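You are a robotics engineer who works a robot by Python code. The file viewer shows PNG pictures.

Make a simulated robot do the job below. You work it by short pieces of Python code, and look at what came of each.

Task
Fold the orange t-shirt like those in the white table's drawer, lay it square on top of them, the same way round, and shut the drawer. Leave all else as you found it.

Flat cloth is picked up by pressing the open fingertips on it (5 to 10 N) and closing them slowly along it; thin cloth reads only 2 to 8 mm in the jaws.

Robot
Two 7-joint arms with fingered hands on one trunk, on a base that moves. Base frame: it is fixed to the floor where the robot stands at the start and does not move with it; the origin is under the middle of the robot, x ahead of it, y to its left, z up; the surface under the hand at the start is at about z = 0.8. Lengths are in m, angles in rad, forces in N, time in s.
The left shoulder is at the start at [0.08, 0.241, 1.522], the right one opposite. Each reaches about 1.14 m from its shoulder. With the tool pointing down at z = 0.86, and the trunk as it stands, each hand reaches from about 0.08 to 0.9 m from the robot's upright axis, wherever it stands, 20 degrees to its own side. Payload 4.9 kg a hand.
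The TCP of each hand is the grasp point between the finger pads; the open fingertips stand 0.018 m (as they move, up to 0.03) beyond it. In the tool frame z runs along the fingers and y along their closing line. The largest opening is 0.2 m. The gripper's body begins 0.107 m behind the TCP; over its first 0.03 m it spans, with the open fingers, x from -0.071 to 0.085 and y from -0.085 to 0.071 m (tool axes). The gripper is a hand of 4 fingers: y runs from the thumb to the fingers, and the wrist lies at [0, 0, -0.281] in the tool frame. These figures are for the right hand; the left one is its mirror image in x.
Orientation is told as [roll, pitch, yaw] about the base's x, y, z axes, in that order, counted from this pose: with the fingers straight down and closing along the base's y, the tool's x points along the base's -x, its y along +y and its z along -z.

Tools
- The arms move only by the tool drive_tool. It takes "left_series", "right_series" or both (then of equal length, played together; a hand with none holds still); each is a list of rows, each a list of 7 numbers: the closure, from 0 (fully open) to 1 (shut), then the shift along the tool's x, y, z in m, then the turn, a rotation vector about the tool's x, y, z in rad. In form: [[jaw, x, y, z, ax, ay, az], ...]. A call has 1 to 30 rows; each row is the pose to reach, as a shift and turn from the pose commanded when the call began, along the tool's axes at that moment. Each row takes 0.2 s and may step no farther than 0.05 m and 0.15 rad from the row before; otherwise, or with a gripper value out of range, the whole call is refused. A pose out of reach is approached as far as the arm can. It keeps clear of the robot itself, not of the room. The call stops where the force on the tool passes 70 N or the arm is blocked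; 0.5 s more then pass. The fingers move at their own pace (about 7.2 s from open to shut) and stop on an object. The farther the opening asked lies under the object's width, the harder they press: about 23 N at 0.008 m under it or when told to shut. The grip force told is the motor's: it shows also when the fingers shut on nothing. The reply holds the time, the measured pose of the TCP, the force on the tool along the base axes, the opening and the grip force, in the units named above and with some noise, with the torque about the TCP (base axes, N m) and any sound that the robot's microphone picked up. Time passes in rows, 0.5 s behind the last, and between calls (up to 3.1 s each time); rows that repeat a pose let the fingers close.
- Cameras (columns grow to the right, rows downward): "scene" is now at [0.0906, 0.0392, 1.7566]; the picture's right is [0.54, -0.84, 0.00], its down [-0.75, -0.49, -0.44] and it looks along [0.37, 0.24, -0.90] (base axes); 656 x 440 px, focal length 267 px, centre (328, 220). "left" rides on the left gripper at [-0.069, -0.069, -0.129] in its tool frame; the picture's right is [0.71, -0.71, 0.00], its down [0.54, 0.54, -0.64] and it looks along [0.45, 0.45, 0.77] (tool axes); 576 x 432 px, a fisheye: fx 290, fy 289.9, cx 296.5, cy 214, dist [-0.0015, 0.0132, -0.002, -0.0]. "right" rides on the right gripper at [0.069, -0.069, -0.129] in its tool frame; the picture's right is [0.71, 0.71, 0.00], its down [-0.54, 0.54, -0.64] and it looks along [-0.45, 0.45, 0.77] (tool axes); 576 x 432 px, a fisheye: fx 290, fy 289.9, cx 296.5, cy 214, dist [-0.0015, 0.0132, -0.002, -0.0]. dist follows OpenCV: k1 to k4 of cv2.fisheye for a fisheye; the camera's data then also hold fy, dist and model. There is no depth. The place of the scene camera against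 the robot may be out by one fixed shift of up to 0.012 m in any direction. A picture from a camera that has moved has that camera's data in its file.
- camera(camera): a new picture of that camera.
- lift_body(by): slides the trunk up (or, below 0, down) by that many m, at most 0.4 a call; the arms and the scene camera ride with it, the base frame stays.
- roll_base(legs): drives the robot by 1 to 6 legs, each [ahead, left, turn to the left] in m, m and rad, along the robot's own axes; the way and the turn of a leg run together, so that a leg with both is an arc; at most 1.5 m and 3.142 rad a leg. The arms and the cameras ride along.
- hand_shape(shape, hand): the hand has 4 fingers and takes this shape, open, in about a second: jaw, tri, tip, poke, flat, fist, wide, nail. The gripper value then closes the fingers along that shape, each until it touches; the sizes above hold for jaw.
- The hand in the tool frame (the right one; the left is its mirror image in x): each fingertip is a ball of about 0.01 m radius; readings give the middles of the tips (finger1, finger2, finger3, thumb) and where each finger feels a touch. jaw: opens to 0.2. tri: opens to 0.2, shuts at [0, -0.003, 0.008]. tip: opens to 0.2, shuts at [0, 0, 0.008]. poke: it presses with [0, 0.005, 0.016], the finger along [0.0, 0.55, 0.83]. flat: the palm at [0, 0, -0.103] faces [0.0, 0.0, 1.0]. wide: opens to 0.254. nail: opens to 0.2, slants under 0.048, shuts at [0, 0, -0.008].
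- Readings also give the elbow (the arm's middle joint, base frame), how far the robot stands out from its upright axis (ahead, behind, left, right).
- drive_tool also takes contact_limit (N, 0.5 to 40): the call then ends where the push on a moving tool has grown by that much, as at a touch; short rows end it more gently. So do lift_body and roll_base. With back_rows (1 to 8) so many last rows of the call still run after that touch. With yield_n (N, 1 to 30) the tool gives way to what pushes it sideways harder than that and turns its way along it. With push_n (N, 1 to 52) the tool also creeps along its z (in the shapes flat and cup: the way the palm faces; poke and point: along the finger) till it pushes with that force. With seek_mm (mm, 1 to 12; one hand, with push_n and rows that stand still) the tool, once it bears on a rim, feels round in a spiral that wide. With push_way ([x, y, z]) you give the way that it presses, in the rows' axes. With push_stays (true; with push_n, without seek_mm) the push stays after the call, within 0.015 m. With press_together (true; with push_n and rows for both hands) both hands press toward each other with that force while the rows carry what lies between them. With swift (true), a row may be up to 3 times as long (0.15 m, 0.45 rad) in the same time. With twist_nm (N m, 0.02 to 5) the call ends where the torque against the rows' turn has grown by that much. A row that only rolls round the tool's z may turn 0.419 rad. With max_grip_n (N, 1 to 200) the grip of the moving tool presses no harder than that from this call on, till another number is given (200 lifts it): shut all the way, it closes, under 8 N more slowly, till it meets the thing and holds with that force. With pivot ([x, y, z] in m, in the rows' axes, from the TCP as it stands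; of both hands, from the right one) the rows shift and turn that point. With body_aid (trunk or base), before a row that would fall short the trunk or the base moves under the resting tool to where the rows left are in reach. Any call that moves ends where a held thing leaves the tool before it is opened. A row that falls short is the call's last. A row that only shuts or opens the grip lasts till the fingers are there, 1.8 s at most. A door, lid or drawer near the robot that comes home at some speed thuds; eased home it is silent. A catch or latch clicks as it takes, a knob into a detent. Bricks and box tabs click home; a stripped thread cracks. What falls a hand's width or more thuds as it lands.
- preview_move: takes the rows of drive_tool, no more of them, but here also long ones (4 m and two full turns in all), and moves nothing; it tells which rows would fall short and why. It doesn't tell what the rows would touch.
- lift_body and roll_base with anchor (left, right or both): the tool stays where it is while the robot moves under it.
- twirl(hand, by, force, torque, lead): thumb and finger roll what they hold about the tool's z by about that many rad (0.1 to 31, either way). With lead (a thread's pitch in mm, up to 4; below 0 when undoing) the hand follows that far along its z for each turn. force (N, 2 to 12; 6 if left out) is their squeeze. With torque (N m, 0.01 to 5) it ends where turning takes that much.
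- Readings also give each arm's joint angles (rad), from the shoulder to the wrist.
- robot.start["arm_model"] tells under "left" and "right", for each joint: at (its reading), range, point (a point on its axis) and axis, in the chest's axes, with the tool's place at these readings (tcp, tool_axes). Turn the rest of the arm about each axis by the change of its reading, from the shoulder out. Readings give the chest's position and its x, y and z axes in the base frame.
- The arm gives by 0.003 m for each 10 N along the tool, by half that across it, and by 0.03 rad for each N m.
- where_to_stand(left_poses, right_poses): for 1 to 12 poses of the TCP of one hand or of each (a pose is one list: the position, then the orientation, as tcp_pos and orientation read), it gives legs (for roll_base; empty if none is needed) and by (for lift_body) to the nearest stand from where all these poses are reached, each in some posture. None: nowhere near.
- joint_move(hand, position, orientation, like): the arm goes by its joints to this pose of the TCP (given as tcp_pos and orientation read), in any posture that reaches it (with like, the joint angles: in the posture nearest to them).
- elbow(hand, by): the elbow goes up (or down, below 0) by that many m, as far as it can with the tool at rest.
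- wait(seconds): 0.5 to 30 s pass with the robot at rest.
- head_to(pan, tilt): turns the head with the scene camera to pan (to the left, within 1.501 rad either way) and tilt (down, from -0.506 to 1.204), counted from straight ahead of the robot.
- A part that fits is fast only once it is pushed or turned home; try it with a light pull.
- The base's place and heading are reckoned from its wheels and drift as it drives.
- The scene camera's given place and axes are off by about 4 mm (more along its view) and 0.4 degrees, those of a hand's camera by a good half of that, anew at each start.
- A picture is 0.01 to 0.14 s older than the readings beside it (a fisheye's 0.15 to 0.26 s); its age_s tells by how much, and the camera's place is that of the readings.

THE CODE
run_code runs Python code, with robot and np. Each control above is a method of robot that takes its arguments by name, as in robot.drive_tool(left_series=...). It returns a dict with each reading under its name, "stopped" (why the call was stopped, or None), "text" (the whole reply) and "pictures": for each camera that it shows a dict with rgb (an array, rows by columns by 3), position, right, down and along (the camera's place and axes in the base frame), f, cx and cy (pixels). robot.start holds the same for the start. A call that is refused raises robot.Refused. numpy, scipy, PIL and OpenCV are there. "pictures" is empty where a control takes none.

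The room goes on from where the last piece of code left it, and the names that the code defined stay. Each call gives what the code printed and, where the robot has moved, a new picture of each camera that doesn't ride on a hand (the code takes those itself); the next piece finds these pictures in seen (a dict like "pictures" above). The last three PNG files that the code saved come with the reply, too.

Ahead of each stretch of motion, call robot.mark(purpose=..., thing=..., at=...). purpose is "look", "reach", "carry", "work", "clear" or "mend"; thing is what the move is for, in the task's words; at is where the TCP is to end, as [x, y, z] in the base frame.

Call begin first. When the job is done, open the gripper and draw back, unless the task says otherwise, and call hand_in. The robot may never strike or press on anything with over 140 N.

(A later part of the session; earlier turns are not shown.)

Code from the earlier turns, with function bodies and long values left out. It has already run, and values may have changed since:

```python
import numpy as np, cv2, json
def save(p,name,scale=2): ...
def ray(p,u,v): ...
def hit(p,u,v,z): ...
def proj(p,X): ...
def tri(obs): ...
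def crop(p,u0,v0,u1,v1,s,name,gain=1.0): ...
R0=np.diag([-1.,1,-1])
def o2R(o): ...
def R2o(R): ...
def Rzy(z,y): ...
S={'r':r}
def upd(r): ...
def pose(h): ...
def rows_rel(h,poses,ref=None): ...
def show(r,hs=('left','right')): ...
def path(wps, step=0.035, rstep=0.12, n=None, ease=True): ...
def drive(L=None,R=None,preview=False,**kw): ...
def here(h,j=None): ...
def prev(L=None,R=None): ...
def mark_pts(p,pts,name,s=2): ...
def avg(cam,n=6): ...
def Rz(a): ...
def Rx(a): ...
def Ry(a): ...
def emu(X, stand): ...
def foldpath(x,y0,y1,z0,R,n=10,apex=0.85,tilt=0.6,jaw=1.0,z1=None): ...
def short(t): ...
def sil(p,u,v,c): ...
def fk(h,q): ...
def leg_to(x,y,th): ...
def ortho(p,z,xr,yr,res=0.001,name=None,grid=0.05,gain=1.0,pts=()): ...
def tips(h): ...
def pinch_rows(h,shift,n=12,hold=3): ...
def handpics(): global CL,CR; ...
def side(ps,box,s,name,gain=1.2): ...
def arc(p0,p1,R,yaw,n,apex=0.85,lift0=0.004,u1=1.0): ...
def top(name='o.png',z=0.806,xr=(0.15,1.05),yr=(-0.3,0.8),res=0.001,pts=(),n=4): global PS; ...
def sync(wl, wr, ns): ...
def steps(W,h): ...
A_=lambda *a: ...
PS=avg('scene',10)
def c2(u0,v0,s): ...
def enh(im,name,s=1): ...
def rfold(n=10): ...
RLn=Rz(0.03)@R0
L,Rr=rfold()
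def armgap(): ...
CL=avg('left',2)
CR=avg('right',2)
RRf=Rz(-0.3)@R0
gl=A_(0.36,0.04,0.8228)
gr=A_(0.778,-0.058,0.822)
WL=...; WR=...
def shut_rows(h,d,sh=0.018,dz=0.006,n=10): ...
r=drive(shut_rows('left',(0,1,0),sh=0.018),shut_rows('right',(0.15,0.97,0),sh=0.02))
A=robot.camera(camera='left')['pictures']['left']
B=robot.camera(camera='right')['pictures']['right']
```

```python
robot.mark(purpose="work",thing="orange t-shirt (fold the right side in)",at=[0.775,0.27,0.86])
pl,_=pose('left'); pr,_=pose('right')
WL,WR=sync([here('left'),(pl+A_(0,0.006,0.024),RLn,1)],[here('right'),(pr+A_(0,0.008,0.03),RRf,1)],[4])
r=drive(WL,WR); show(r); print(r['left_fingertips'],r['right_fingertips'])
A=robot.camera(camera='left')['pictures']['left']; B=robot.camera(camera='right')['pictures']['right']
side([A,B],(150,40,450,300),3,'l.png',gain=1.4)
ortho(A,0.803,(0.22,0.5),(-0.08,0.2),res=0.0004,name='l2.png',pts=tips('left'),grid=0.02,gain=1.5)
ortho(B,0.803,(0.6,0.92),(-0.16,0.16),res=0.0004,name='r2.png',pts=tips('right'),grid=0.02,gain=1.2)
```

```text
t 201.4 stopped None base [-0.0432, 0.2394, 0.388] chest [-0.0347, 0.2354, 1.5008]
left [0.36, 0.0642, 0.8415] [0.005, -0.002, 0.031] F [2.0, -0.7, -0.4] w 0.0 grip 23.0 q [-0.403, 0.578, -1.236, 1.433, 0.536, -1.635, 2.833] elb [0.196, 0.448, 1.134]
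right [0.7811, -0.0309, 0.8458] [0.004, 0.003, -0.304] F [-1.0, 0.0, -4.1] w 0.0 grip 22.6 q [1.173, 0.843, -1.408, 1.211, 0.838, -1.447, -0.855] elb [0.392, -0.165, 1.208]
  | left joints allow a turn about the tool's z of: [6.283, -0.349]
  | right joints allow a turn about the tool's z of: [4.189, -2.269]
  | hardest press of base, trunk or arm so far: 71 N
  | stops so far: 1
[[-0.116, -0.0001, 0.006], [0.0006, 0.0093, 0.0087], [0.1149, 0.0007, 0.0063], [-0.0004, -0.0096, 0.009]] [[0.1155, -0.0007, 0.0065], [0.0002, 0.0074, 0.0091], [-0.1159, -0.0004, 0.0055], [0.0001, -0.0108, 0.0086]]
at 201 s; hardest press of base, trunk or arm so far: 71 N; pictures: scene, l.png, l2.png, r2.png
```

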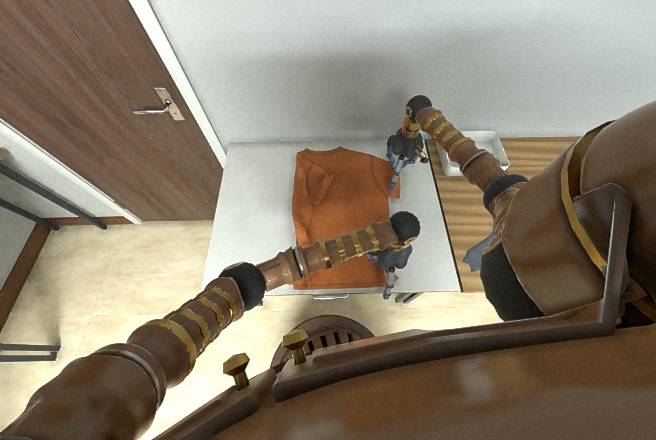

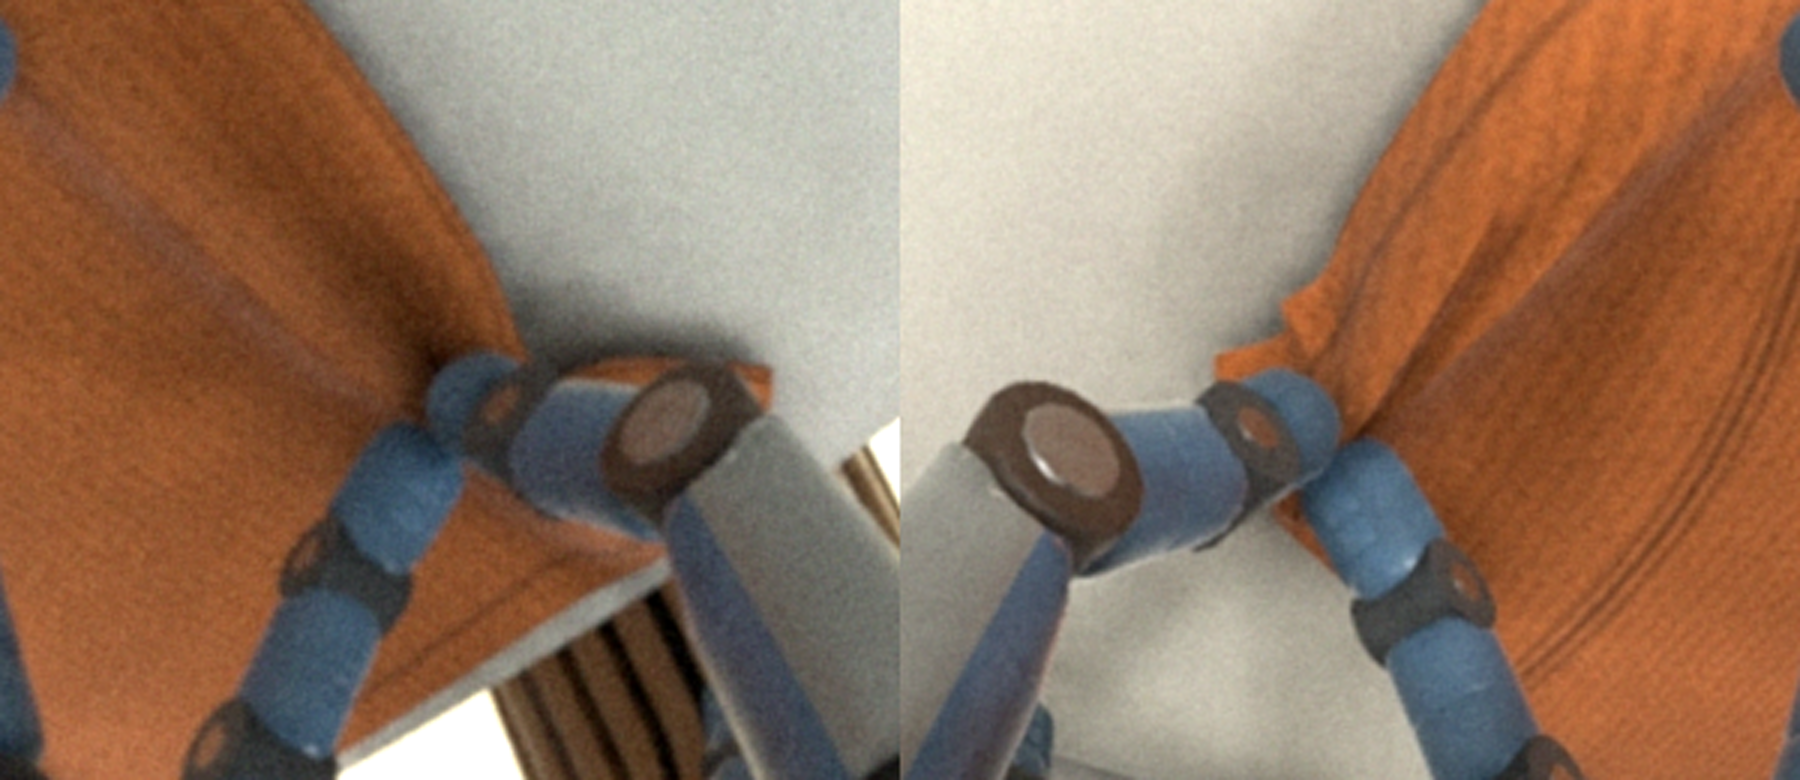

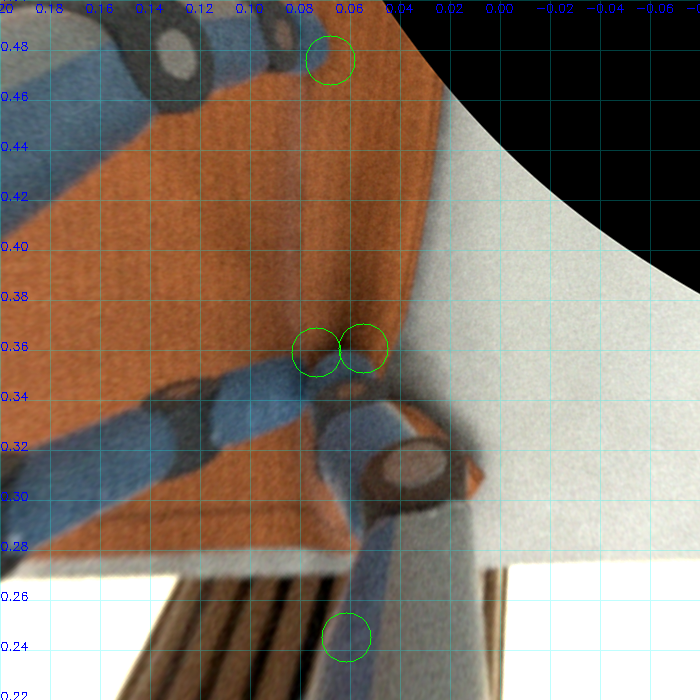

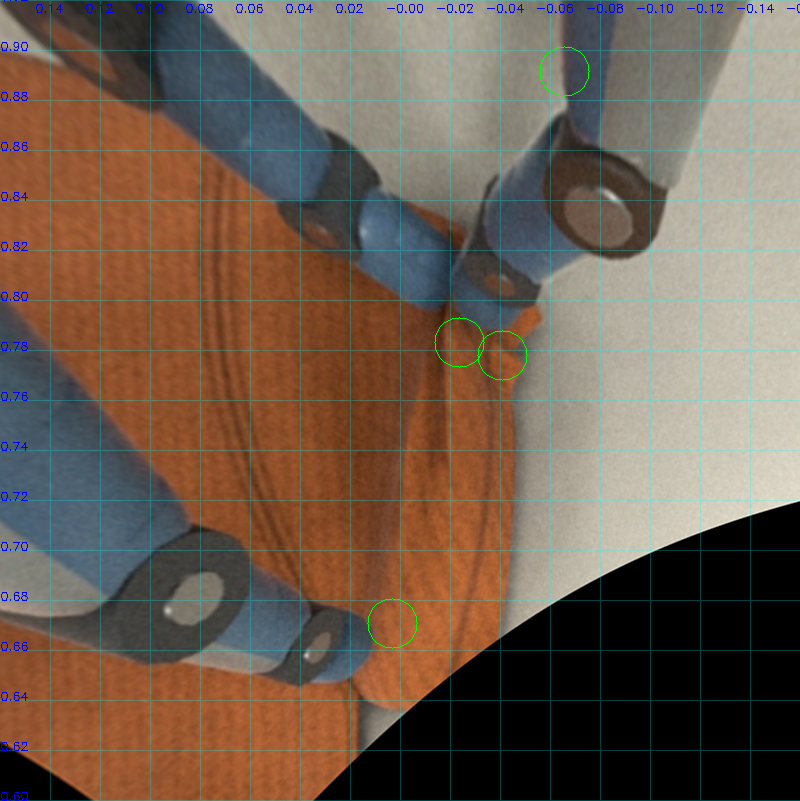

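```python
WL,WR=sync([here('left'),(A_(0.36,0.085,0.853),Rx(-0.15)@RLn,1),(A_(0.36,0.115,0.858),Rx(-0.4)@RLn,1),(A_(0.36,0.14,0.854),Rx(-0.65)@RLn,1),(A_(0.36,0.158,0.846),Rx(-0.8)@RLn,1)],
 [here('right'),(A_(0.78,0.04,0.897),Rx(-0.1)@RRf,1),(A_(0.78,0.125,0.922),Rx(-0.3)@RRf,1),(A_(0.778,0.2,0.902),Rx(-0.5)@RRf,1),(A_(0.775,0.25,0.87),Rx(-0.62)@RRf,1)],[5,5,5,4])
t_=prev(WL,WR); print(steps(WL,'left'),steps(WR,'right'),t_)
if t_.startswith('every'):
    r=drive(WL,WR); show(r); print(armgap())
    OFF=A_(0.008,0.008,0)
    def top(name='o.png',z=0.806,xr=(0.2,1.0),yr=(-0.05,0.55),res=0.0008,pts=(),n=4):
        global PS
        PS=avg('scene',n); PS['position']=PS['position']+OFF; return ortho(PS,z,xr,yr,res=res,name=name,gain=1.25,pts=pts)
    handpics(); top();
```

```text
(np.float64(0.006), 0.05) (np.float64(0.023), 0.04) every row is in reach
left fingertips at the last pose, as now bent (base frame): [[0.476, 0.156, 0.838], [0.36, 0.159, 0.833], [0.245, 0.152, 0.844], [0.36, 0.145, 0.846]]
right fingertips at the last pose, as now bent (base frame): [[0.663, 0.274, 0.844], [0.777, 0.251, 0.857], [0.885, 0.219, 0.884], [0.771, 0.237, 0.867]]
t 206.4 stopped None base [-0.0432, 0.2394, 0.388] chest [-0.0356, 0.2386, 1.5011]
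left [0.3606, 0.1584, 0.845] [-0.801, 0.026, 0.023] F [1.9, 1.1, -1.8] w 0.0 grip 23.3 q [0.658, -0.154, -1.203, 1.689, 0.648, -1.51, 1.747] elb [-0.052, 0.425, 1.057]
right [0.774, 0.2504, 0.8694] [-0.599, -0.176, -0.243] F [-2.3, 0.4, -1.8] w 0.0 grip 23.0 q [0.209, 1.0, -1.407, 0.628, 0.691, -1.686, -0.37] elb [0.49, 0.153, 1.266]
  | left joints allow a turn about the tool's z of: [4.712, -2.269]
  | right joints allow a turn about the tool's z of: [3.491, -2.618]
  | hardest press of base, trunk or arm so far: 71 N
  | stops so far: 1
0.306
at 207 s; hardest press of base, trunk or arm so far: 71 N; pictures: scene, l.png, r.png, o.png
```

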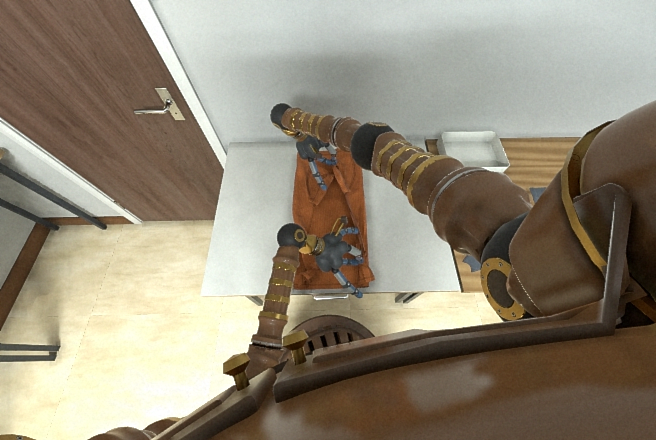

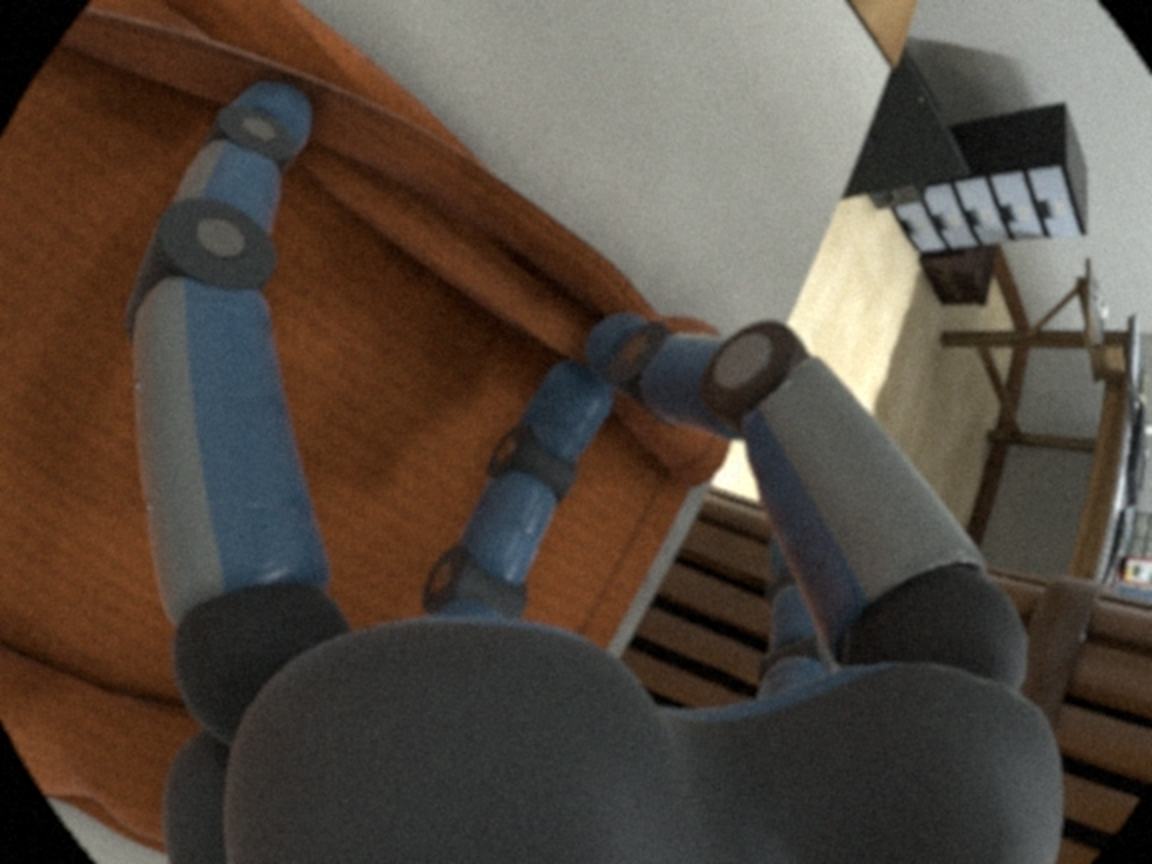

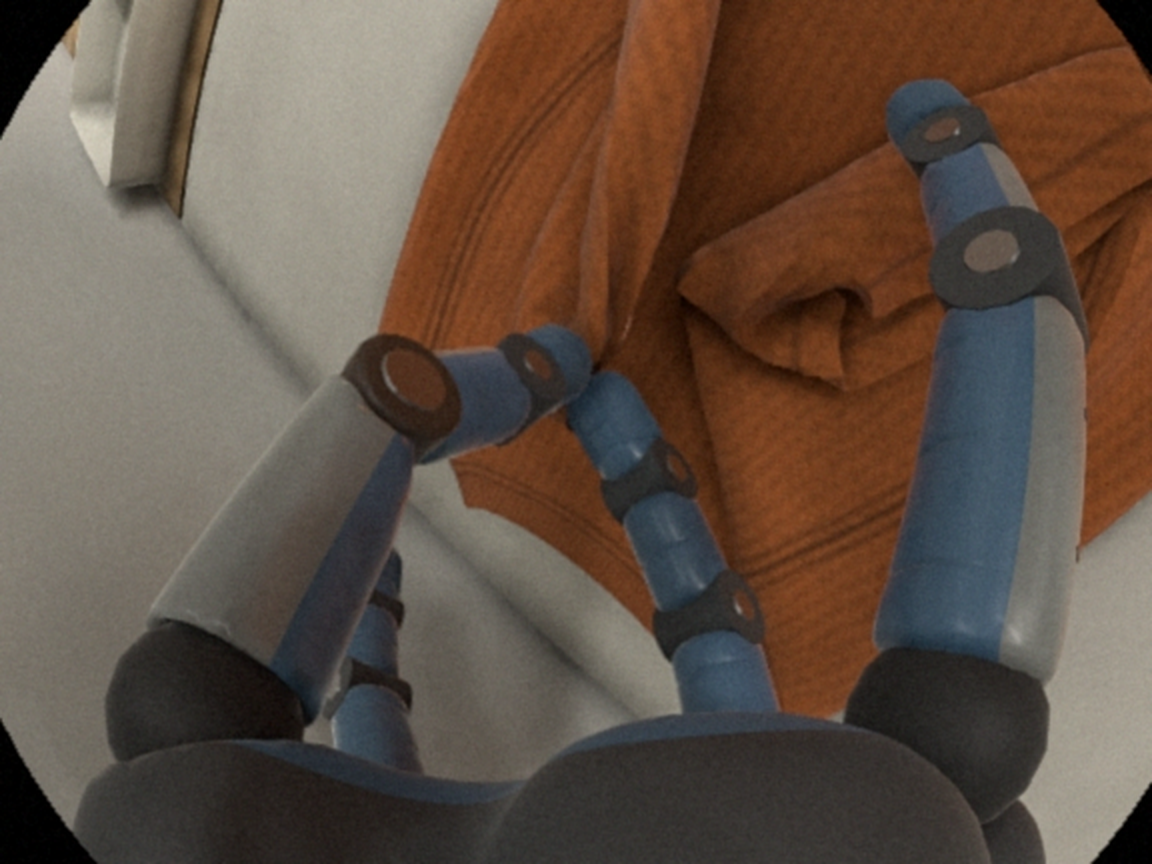

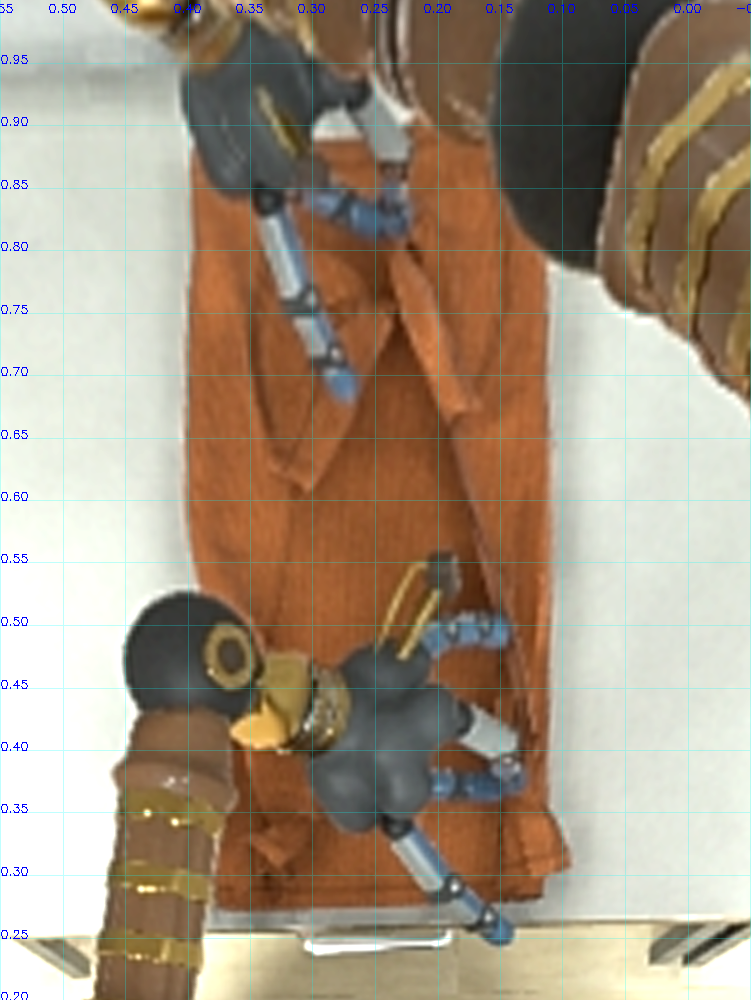

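```python
WL,WR=sync([here('left'),(A_(0.36,0.186,0.843),Rx(-0.8)@RLn,1)],[here('right'),(A_(0.775,0.293,0.864),Rx(-0.47)@RRf,1)],[5])
t_=prev(WL,WR); print(steps(WL,'left'),steps(WR,'right'),t_)
if t_.startswith('every'):
    r=drive(WL,WR); show(r); print(armgap())
    handpics(); top();
```

```text
(np.float64(0.008), 0.001) (np.float64(0.013), 0.03) every row is in reach
left fingertips at the last pose, as now bent (base frame): [[0.475, 0.183, 0.837], [0.358, 0.186, 0.832], [0.245, 0.18, 0.841], [0.36, 0.172, 0.844]]
right fingertips at the last pose, as now bent (base frame): [[0.664, 0.321, 0.843], [0.778, 0.296, 0.853], [0.886, 0.259, 0.874], [0.772, 0.28, 0.86]]
t 208.1 stopped None base [-0.0432, 0.2393, 0.388] chest [-0.0357, 0.2382, 1.5012]
left [0.3601, 0.1859, 0.8434] [-0.803, 0.021, 0.017] F [2.1, -0.2, -0.8] w 0.0 grip 22.8 q [0.653, -0.173, -1.122, 1.703, 0.644, -1.564, 1.681] elb [-0.056, 0.421, 1.058]
right [0.7748, 0.2928, 0.8642] [-0.454, -0.133, -0.269] F [-2.4, -0.2, -3.3] w 0.0 grip 23.3 q [0.209, 0.995, -1.337, 0.658, 0.728, -1.618, -0.374] elb [0.491, 0.152, 1.266]
  | left joints allow a turn about the tool's z of: [4.712, -2.443]
  | right joints allow a turn about the tool's z of: [3.491, -2.618]
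  | hardest press of base, trunk or arm so far: 71 N
  | stops so far: 1
0.322
at 208 s; hardest press of base, trunk or arm so far: 71 N; pictures: scene, l.png, r.png, o.png
```

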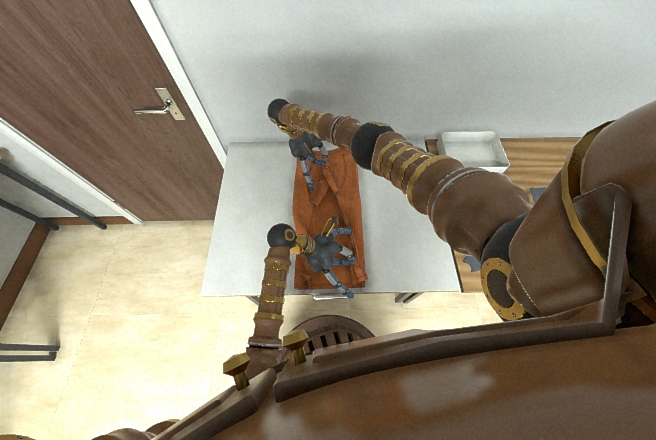

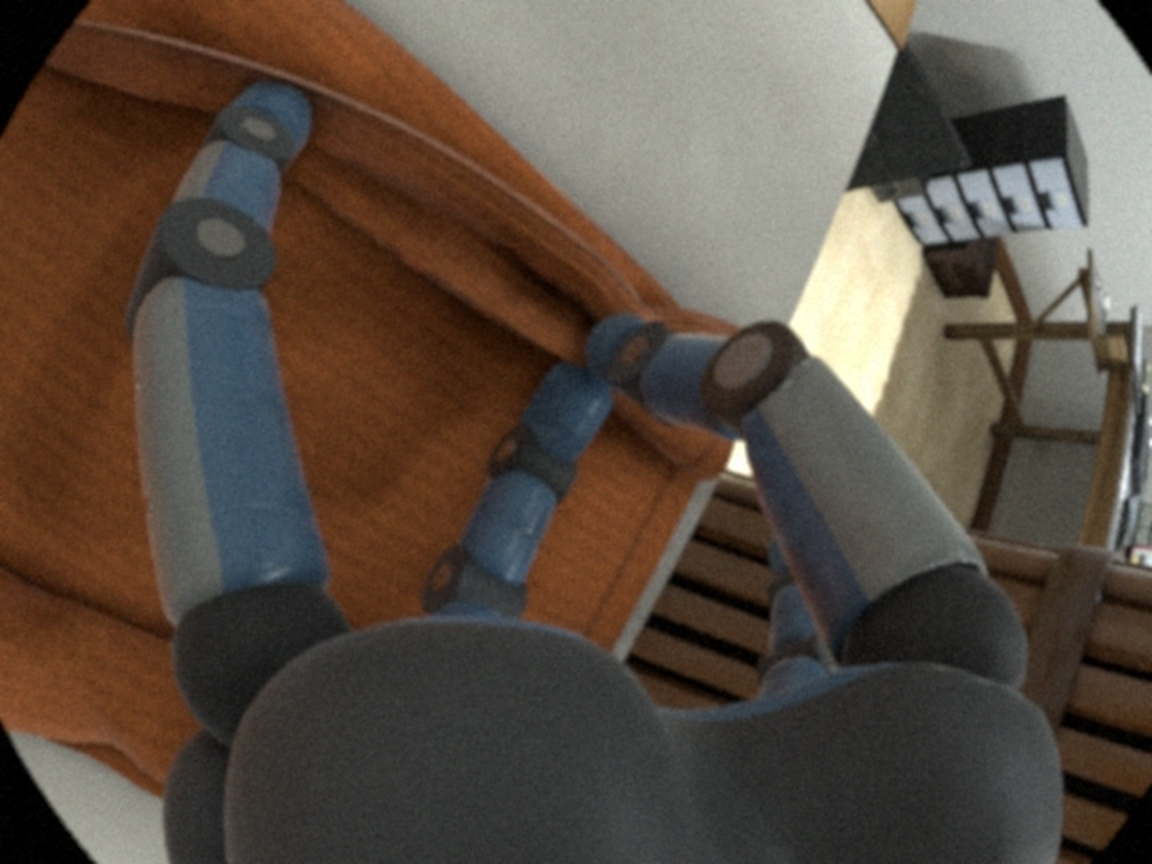

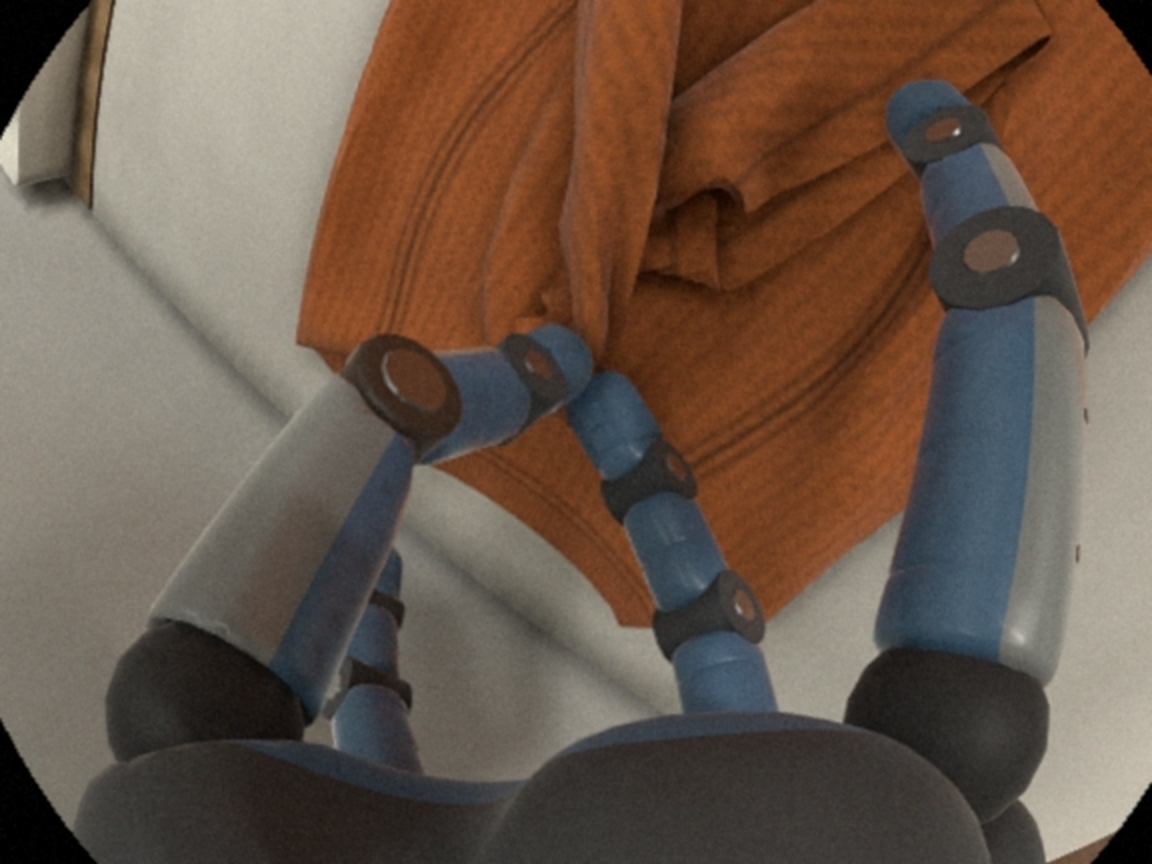

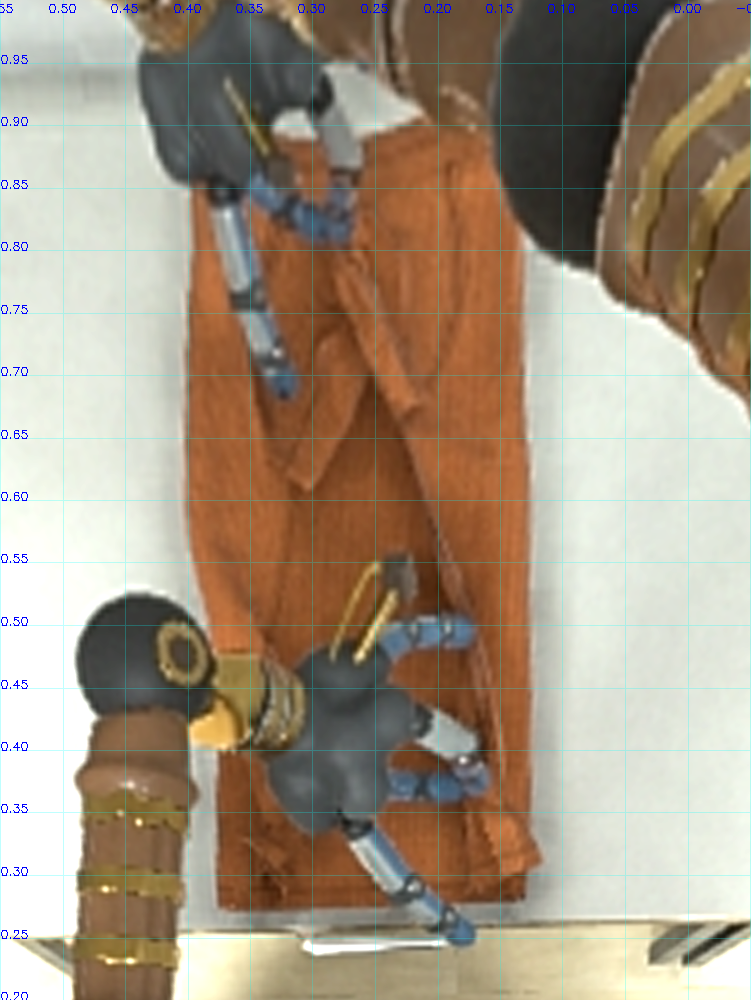

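```python
print(hit(CR,149,171.5,0.812))
robot.mark(purpose="clear",thing="orange t-shirt (right side folded)",at=[0.74,0.25,0.91])
pl,Rl=pose('left'); pr,Rr=pose('right')
WL,WR=sync([here('left',1.0),(pl+A_(0,0.002,0),Rl,1.0),(pl+A_(0,0.006,0.004),Rl,0.85),(pl+A_(0,0.02,0.022),Rl,0.85),(A_(0.37,0.19,0.895),Rx(-0.3)@Rz(-0.3)@RLn,0.85)],
           [here('right',1.0),(pr+A_(0,0.012,-0.004),Rx(-0.42)@RRf,1.0),(pr+A_(0,0.014,-0.002),Rx(-0.42)@RRf,0.82),(pr+A_(-0.005,0.02,0.025),Rx(-0.38)@RRf,0.82),(A_(0.74,0.20,0.91),Rx(-0.1)@Rz(0.2)@RRf,0.82)],[2,3,3,6])
t_=prev(WL,WR); print(steps(WL,'left'),steps(WR,'right'),short(t_))
if t_.startswith('every'):
    r=drive(WL,WR); show(r); print(armgap())
    handpics(); top();
```

```text
[0.89415503 0.13378921 0.812     ]
(np.float64(0.009), 0.097) (np.float64(0.028), 0.057) every row is in reach / left 
t 212.2 stopped None base [-0.0432, 0.2393, 0.388] chest [-0.0354, 0.2374, 1.5006]
left [0.3698, 0.1895, 0.8946] [-0.288, -0.082, -0.262] F [1.0, -0.1, 0.2] w 0.0312 grip 0.0 q [0.316, 0.253, -1.367, 1.855, 0.478, -1.682, 2.087] elb [0.059, 0.538, 1.07]
right [0.7403, 0.1992, 0.909] [-0.098, -0.007, -0.099] F [-1.2, -0.3, -3.0] w 0.0367 grip 0.1 q [0.852, 0.873, -1.428, 1.405, 0.798, -1.649, -0.585] elb [0.451, -0.074, 1.218]
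  | left joints allow a turn about the tool's z of: [6.283, -1.047]
  | right joints allow a turn about the tool's z of: [4.014, -2.618]
  | hardest press of base, trunk or arm so far: 71 N
  | stops so far: 1
0.304
at 212 s; hardest press of base, trunk or arm so far: 71 N; pictures: scene, l.png, r.png, o.png
```

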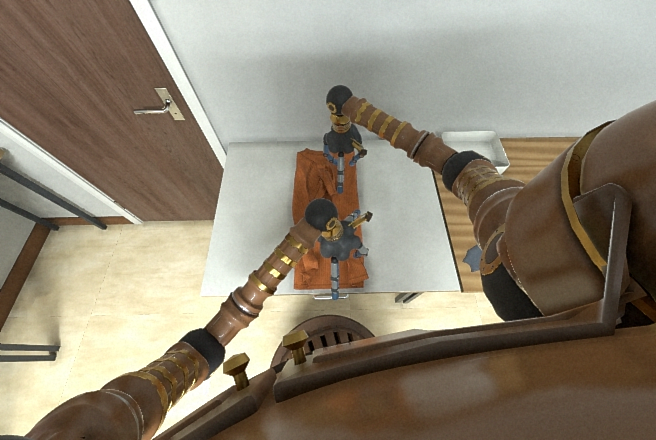

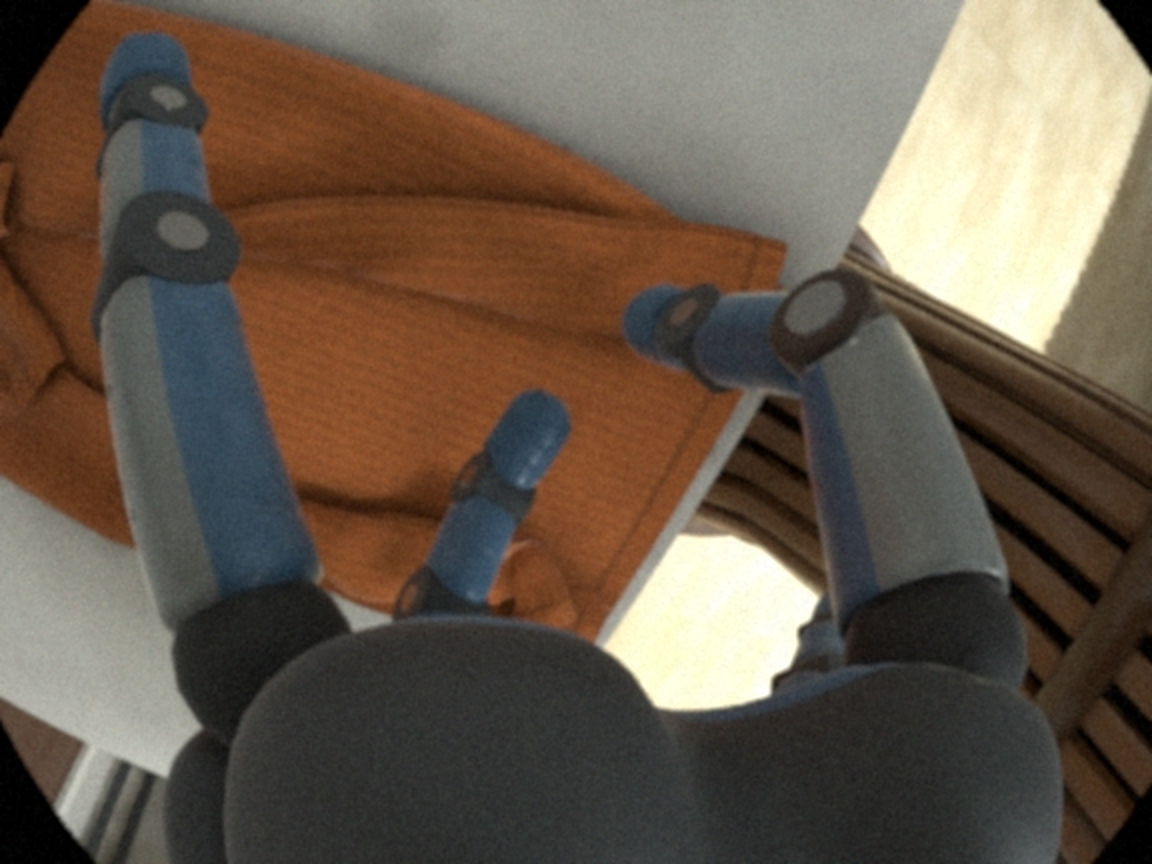

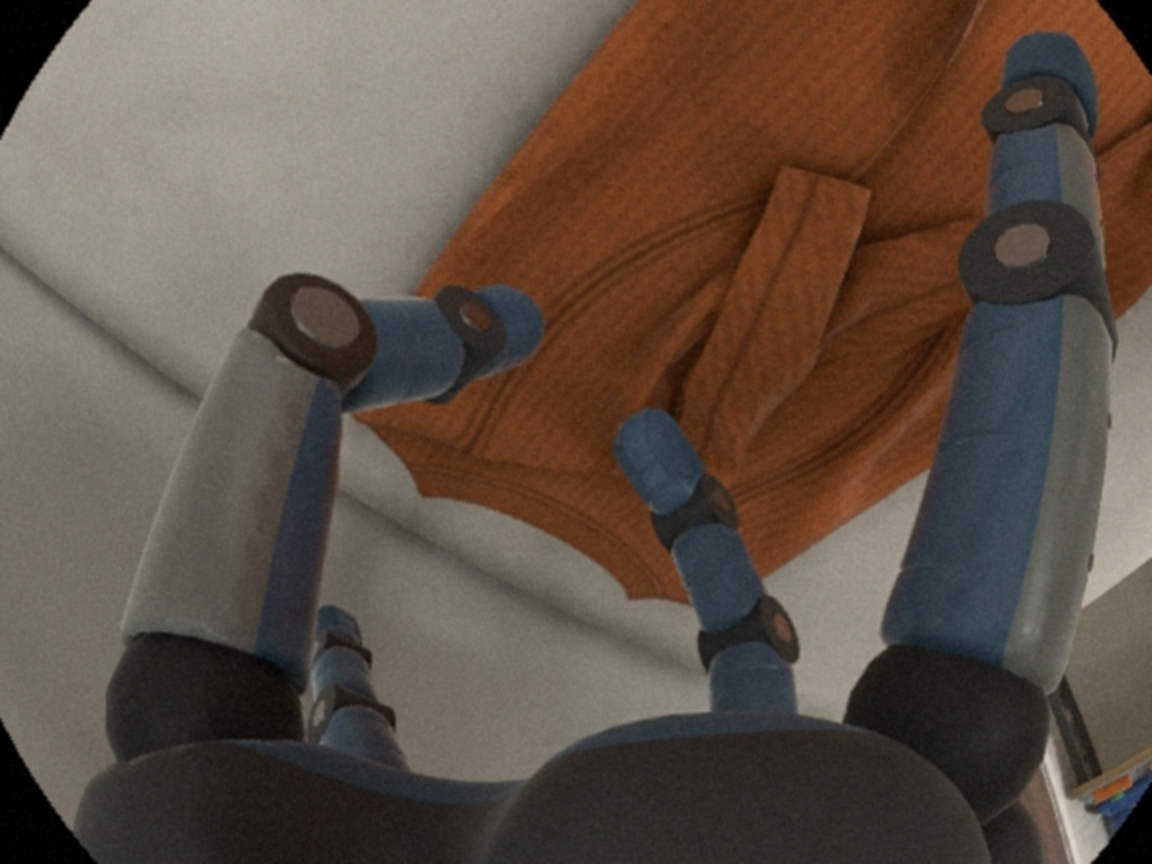

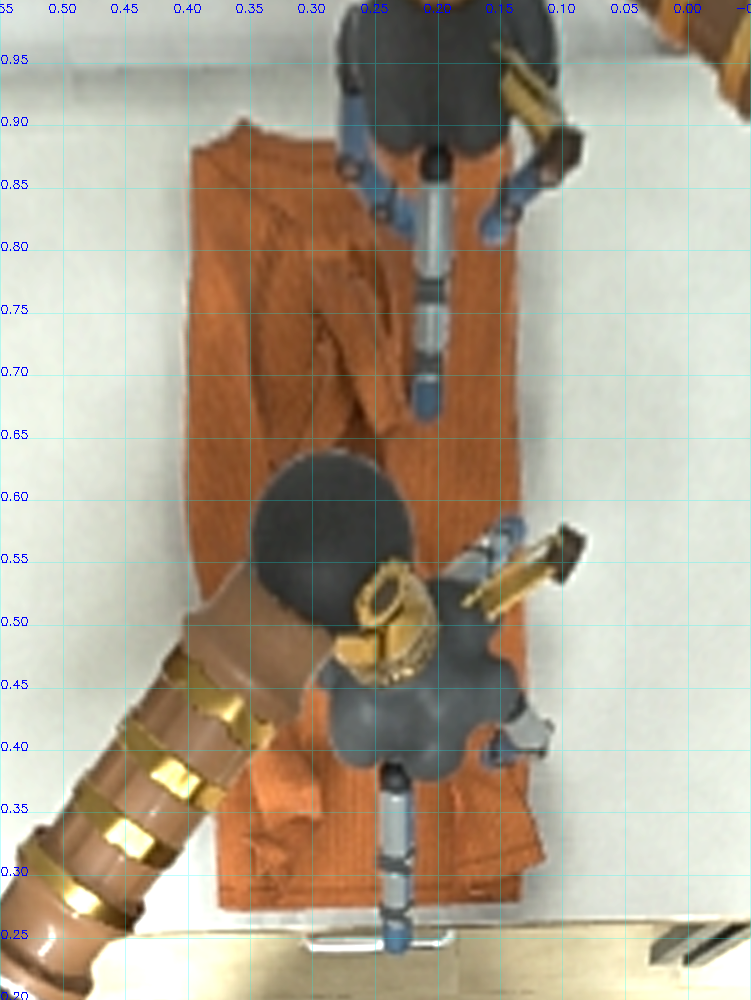

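```python
CL=avg('left',6); PS=avg('scene',8); PS['position']=PS['position']+OFF
crop(PS,285,225,385,300,11,'c.png',gain=1.5)
enh(CL['rgb'][60:220,220:420],'l.png',6)
uv=proj(PS,[0.312,0.115,0.806]); print(uv,tri([(PS,*uv),(CL,785/2,243/2)]))
uv=proj(PS,[0.279,0.133,0.806]); print(uv)
```

```text
[368.58682727 278.21505539] (array([0.30738906, 0.11618806, 0.82360299]), [array([0.4, 0. ]), array([-1.1,  1.4])])
[364.01402021 287.64539292]
at 212 s; hardest press of base, trunk or arm so far: 71 N; pictures: c.png, l.png
```

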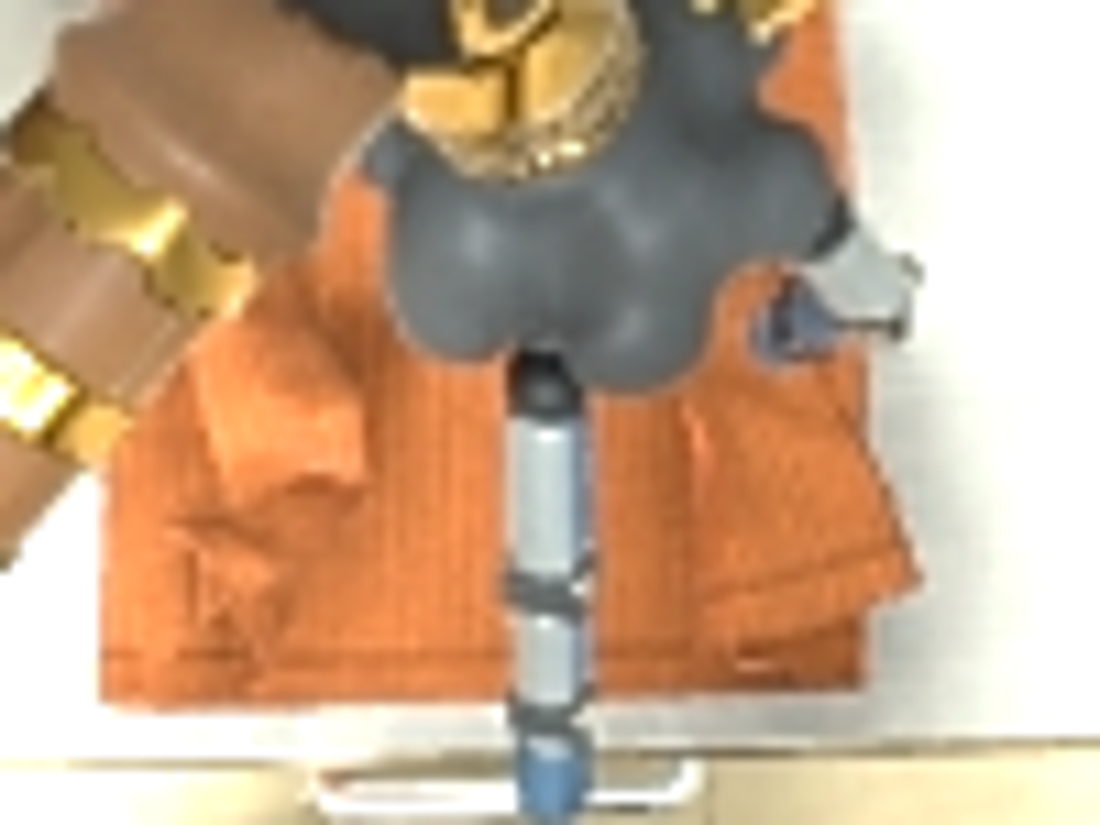

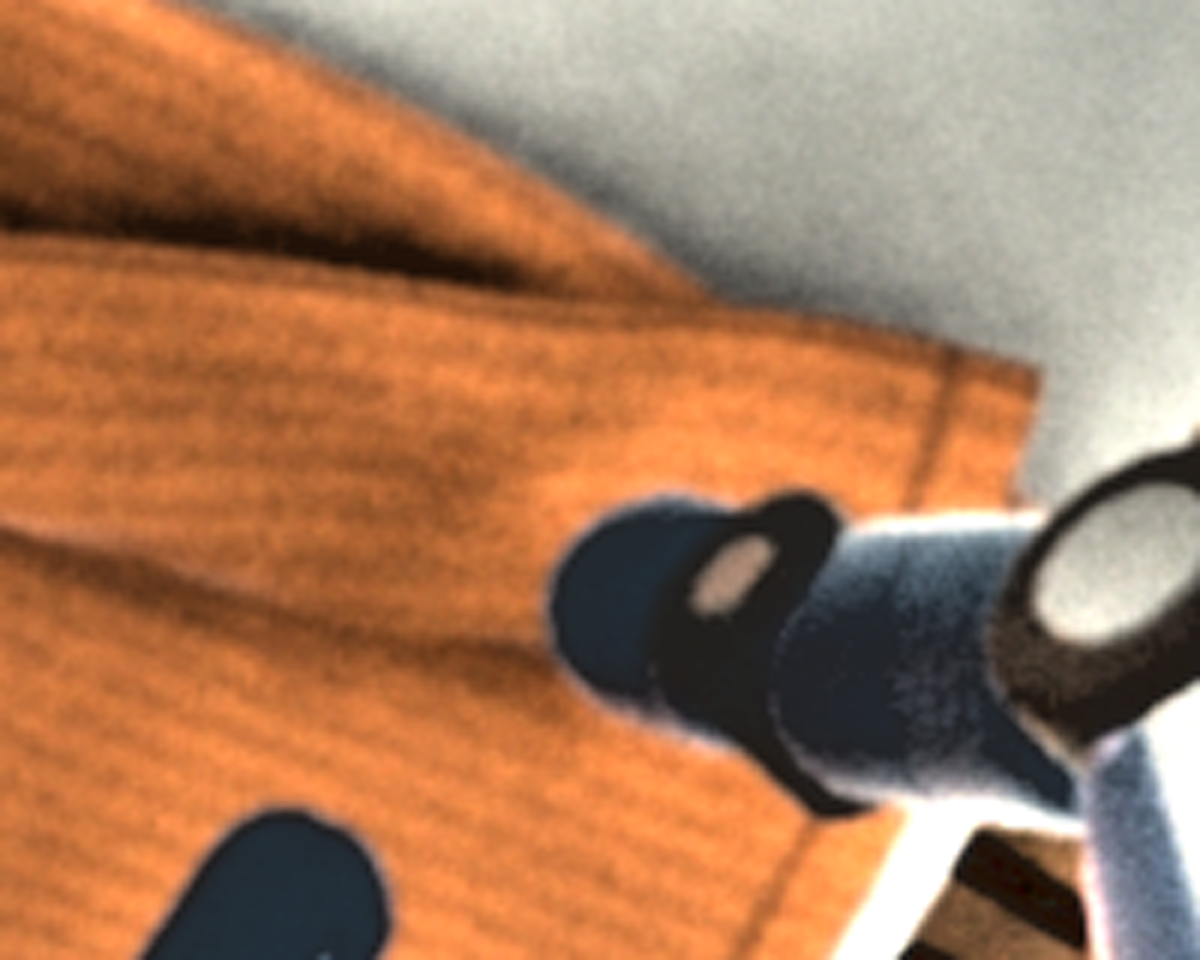

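```python
robot.mark(purpose="work",thing="orange t-shirt (tuck the right hem corner in)",at=[0.34,0.26,0.845])
def by_tip(T,R,tip): return np.array(T,float)-R@np.array(tip)
Rt=Rz(-0.65)@Rx(0.4)@R0; tip=A_(0,-0.045,0.008); jt=0.65
T=[(0.316,0.085,0.855),(0.316,0.092,0.8140),(0.316,0.117,0.8140),(0.316,0.128,0.832),(0.316,0.165,0.846),(0.313,0.215,0.834),(0.31,0.23,0.823)]
wl=[here('left',jt)]+[(by_tip(t,Rt,tip),Rt,jt) for t in T]
pr,Rr=pose('right'); Rr2=Rz(0.3)@R0; q=A_(0.66,-0.12,0.92)
wr=[here('right',0.82)]+[(q,Rr2,0.82)]*len(T)
WL,WR=sync(wl,wr,[9,3,3,2,3,4,2])
t_=prev(WL,WR); print(steps(WL,'left'),steps(WR,'right'),t_)
print([np.round(w[0],3) for w in wl])
```

```text
(np.float64(0.019), 0.086) (np.float64(0.055), 0.046) every row is in reach
left fingertips at the last pose, as now bent (base frame): [[0.446, 0.169, 0.86], [0.348, 0.282, 0.85], [0.213, 0.345, 0.86], [0.32, 0.245, 0.831]]
right fingertips at the last pose, as now bent (base frame): [[0.523, -0.161, 0.932], [0.652, -0.092, 0.913], [0.799, -0.076, 0.935], [0.668, -0.146, 0.914]]
[array([0.37 , 0.19 , 0.895]), array([0.339, 0.116, 0.88 ]), array([0.339, 0.123, 0.839]), array([0.339, 0.148, 0.839]), array([0.339, 0.159, 0.857]), array([0.339, 0.196, 0.871]), array([0.336, 0.246, 0.859]), array([0.333, 0.261, 0.848])]
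at 212 s; hardest press of base, trunk or arm so far: 71 N; pictures: scene
```

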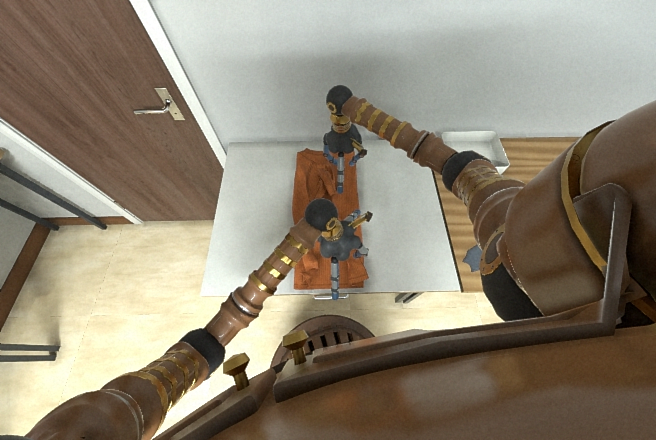

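```python
WR=path([here('right',0.82),(q,Rr2,0.82)],n=12); WR+=[WR[-1]]*(len(WL)-12)
t_=prev(WL,WR); print(steps(WL,'left'),steps(WR,'right'),short(t_))
if t_.startswith('every'):
    r=drive(WL,WR); show(r); print(armgap())
    CL=avg('left',3); save(CL,'l.png'); top();
```

```text
(np.float64(0.019), 0.086) (np.float64(0.033), 0.041) every row is in reach / left 
t 218.6 stopped None base [-0.0432, 0.2393, 0.388] chest [-0.0364, 0.2355, 1.5006]
left [0.3323, 0.2606, 0.8483] [0.4, 0.005, -0.649] F [0.6, -1.5, 0.4] w 0.0715 grip 0.1 q [0.171, 0.534, -1.815, 1.806, 0.194, -1.899, 2.192] elb [0.148, 0.573, 1.111]
right [0.6596, -0.1194, 0.9217] [-0.005, -0.003, 0.297] F [-1.3, 0.9, -2.2] w 0.0367 grip 0.1 q [1.639, 0.944, -1.684, 1.707, 0.929, -1.555, -1.37] elb [0.276, -0.284, 1.235]
  | left joints allow a turn about the tool's z of: [6.109, -1.571]
  | right joints allow a turn about the tool's z of: [5.061, -1.745]
  | hardest press of base, trunk or arm so far: 71 N
  | stops so far: 1
0.395
at 219 s; hardest press of base, trunk or arm so far: 71 N; pictures: scene, l.png, o.png
```

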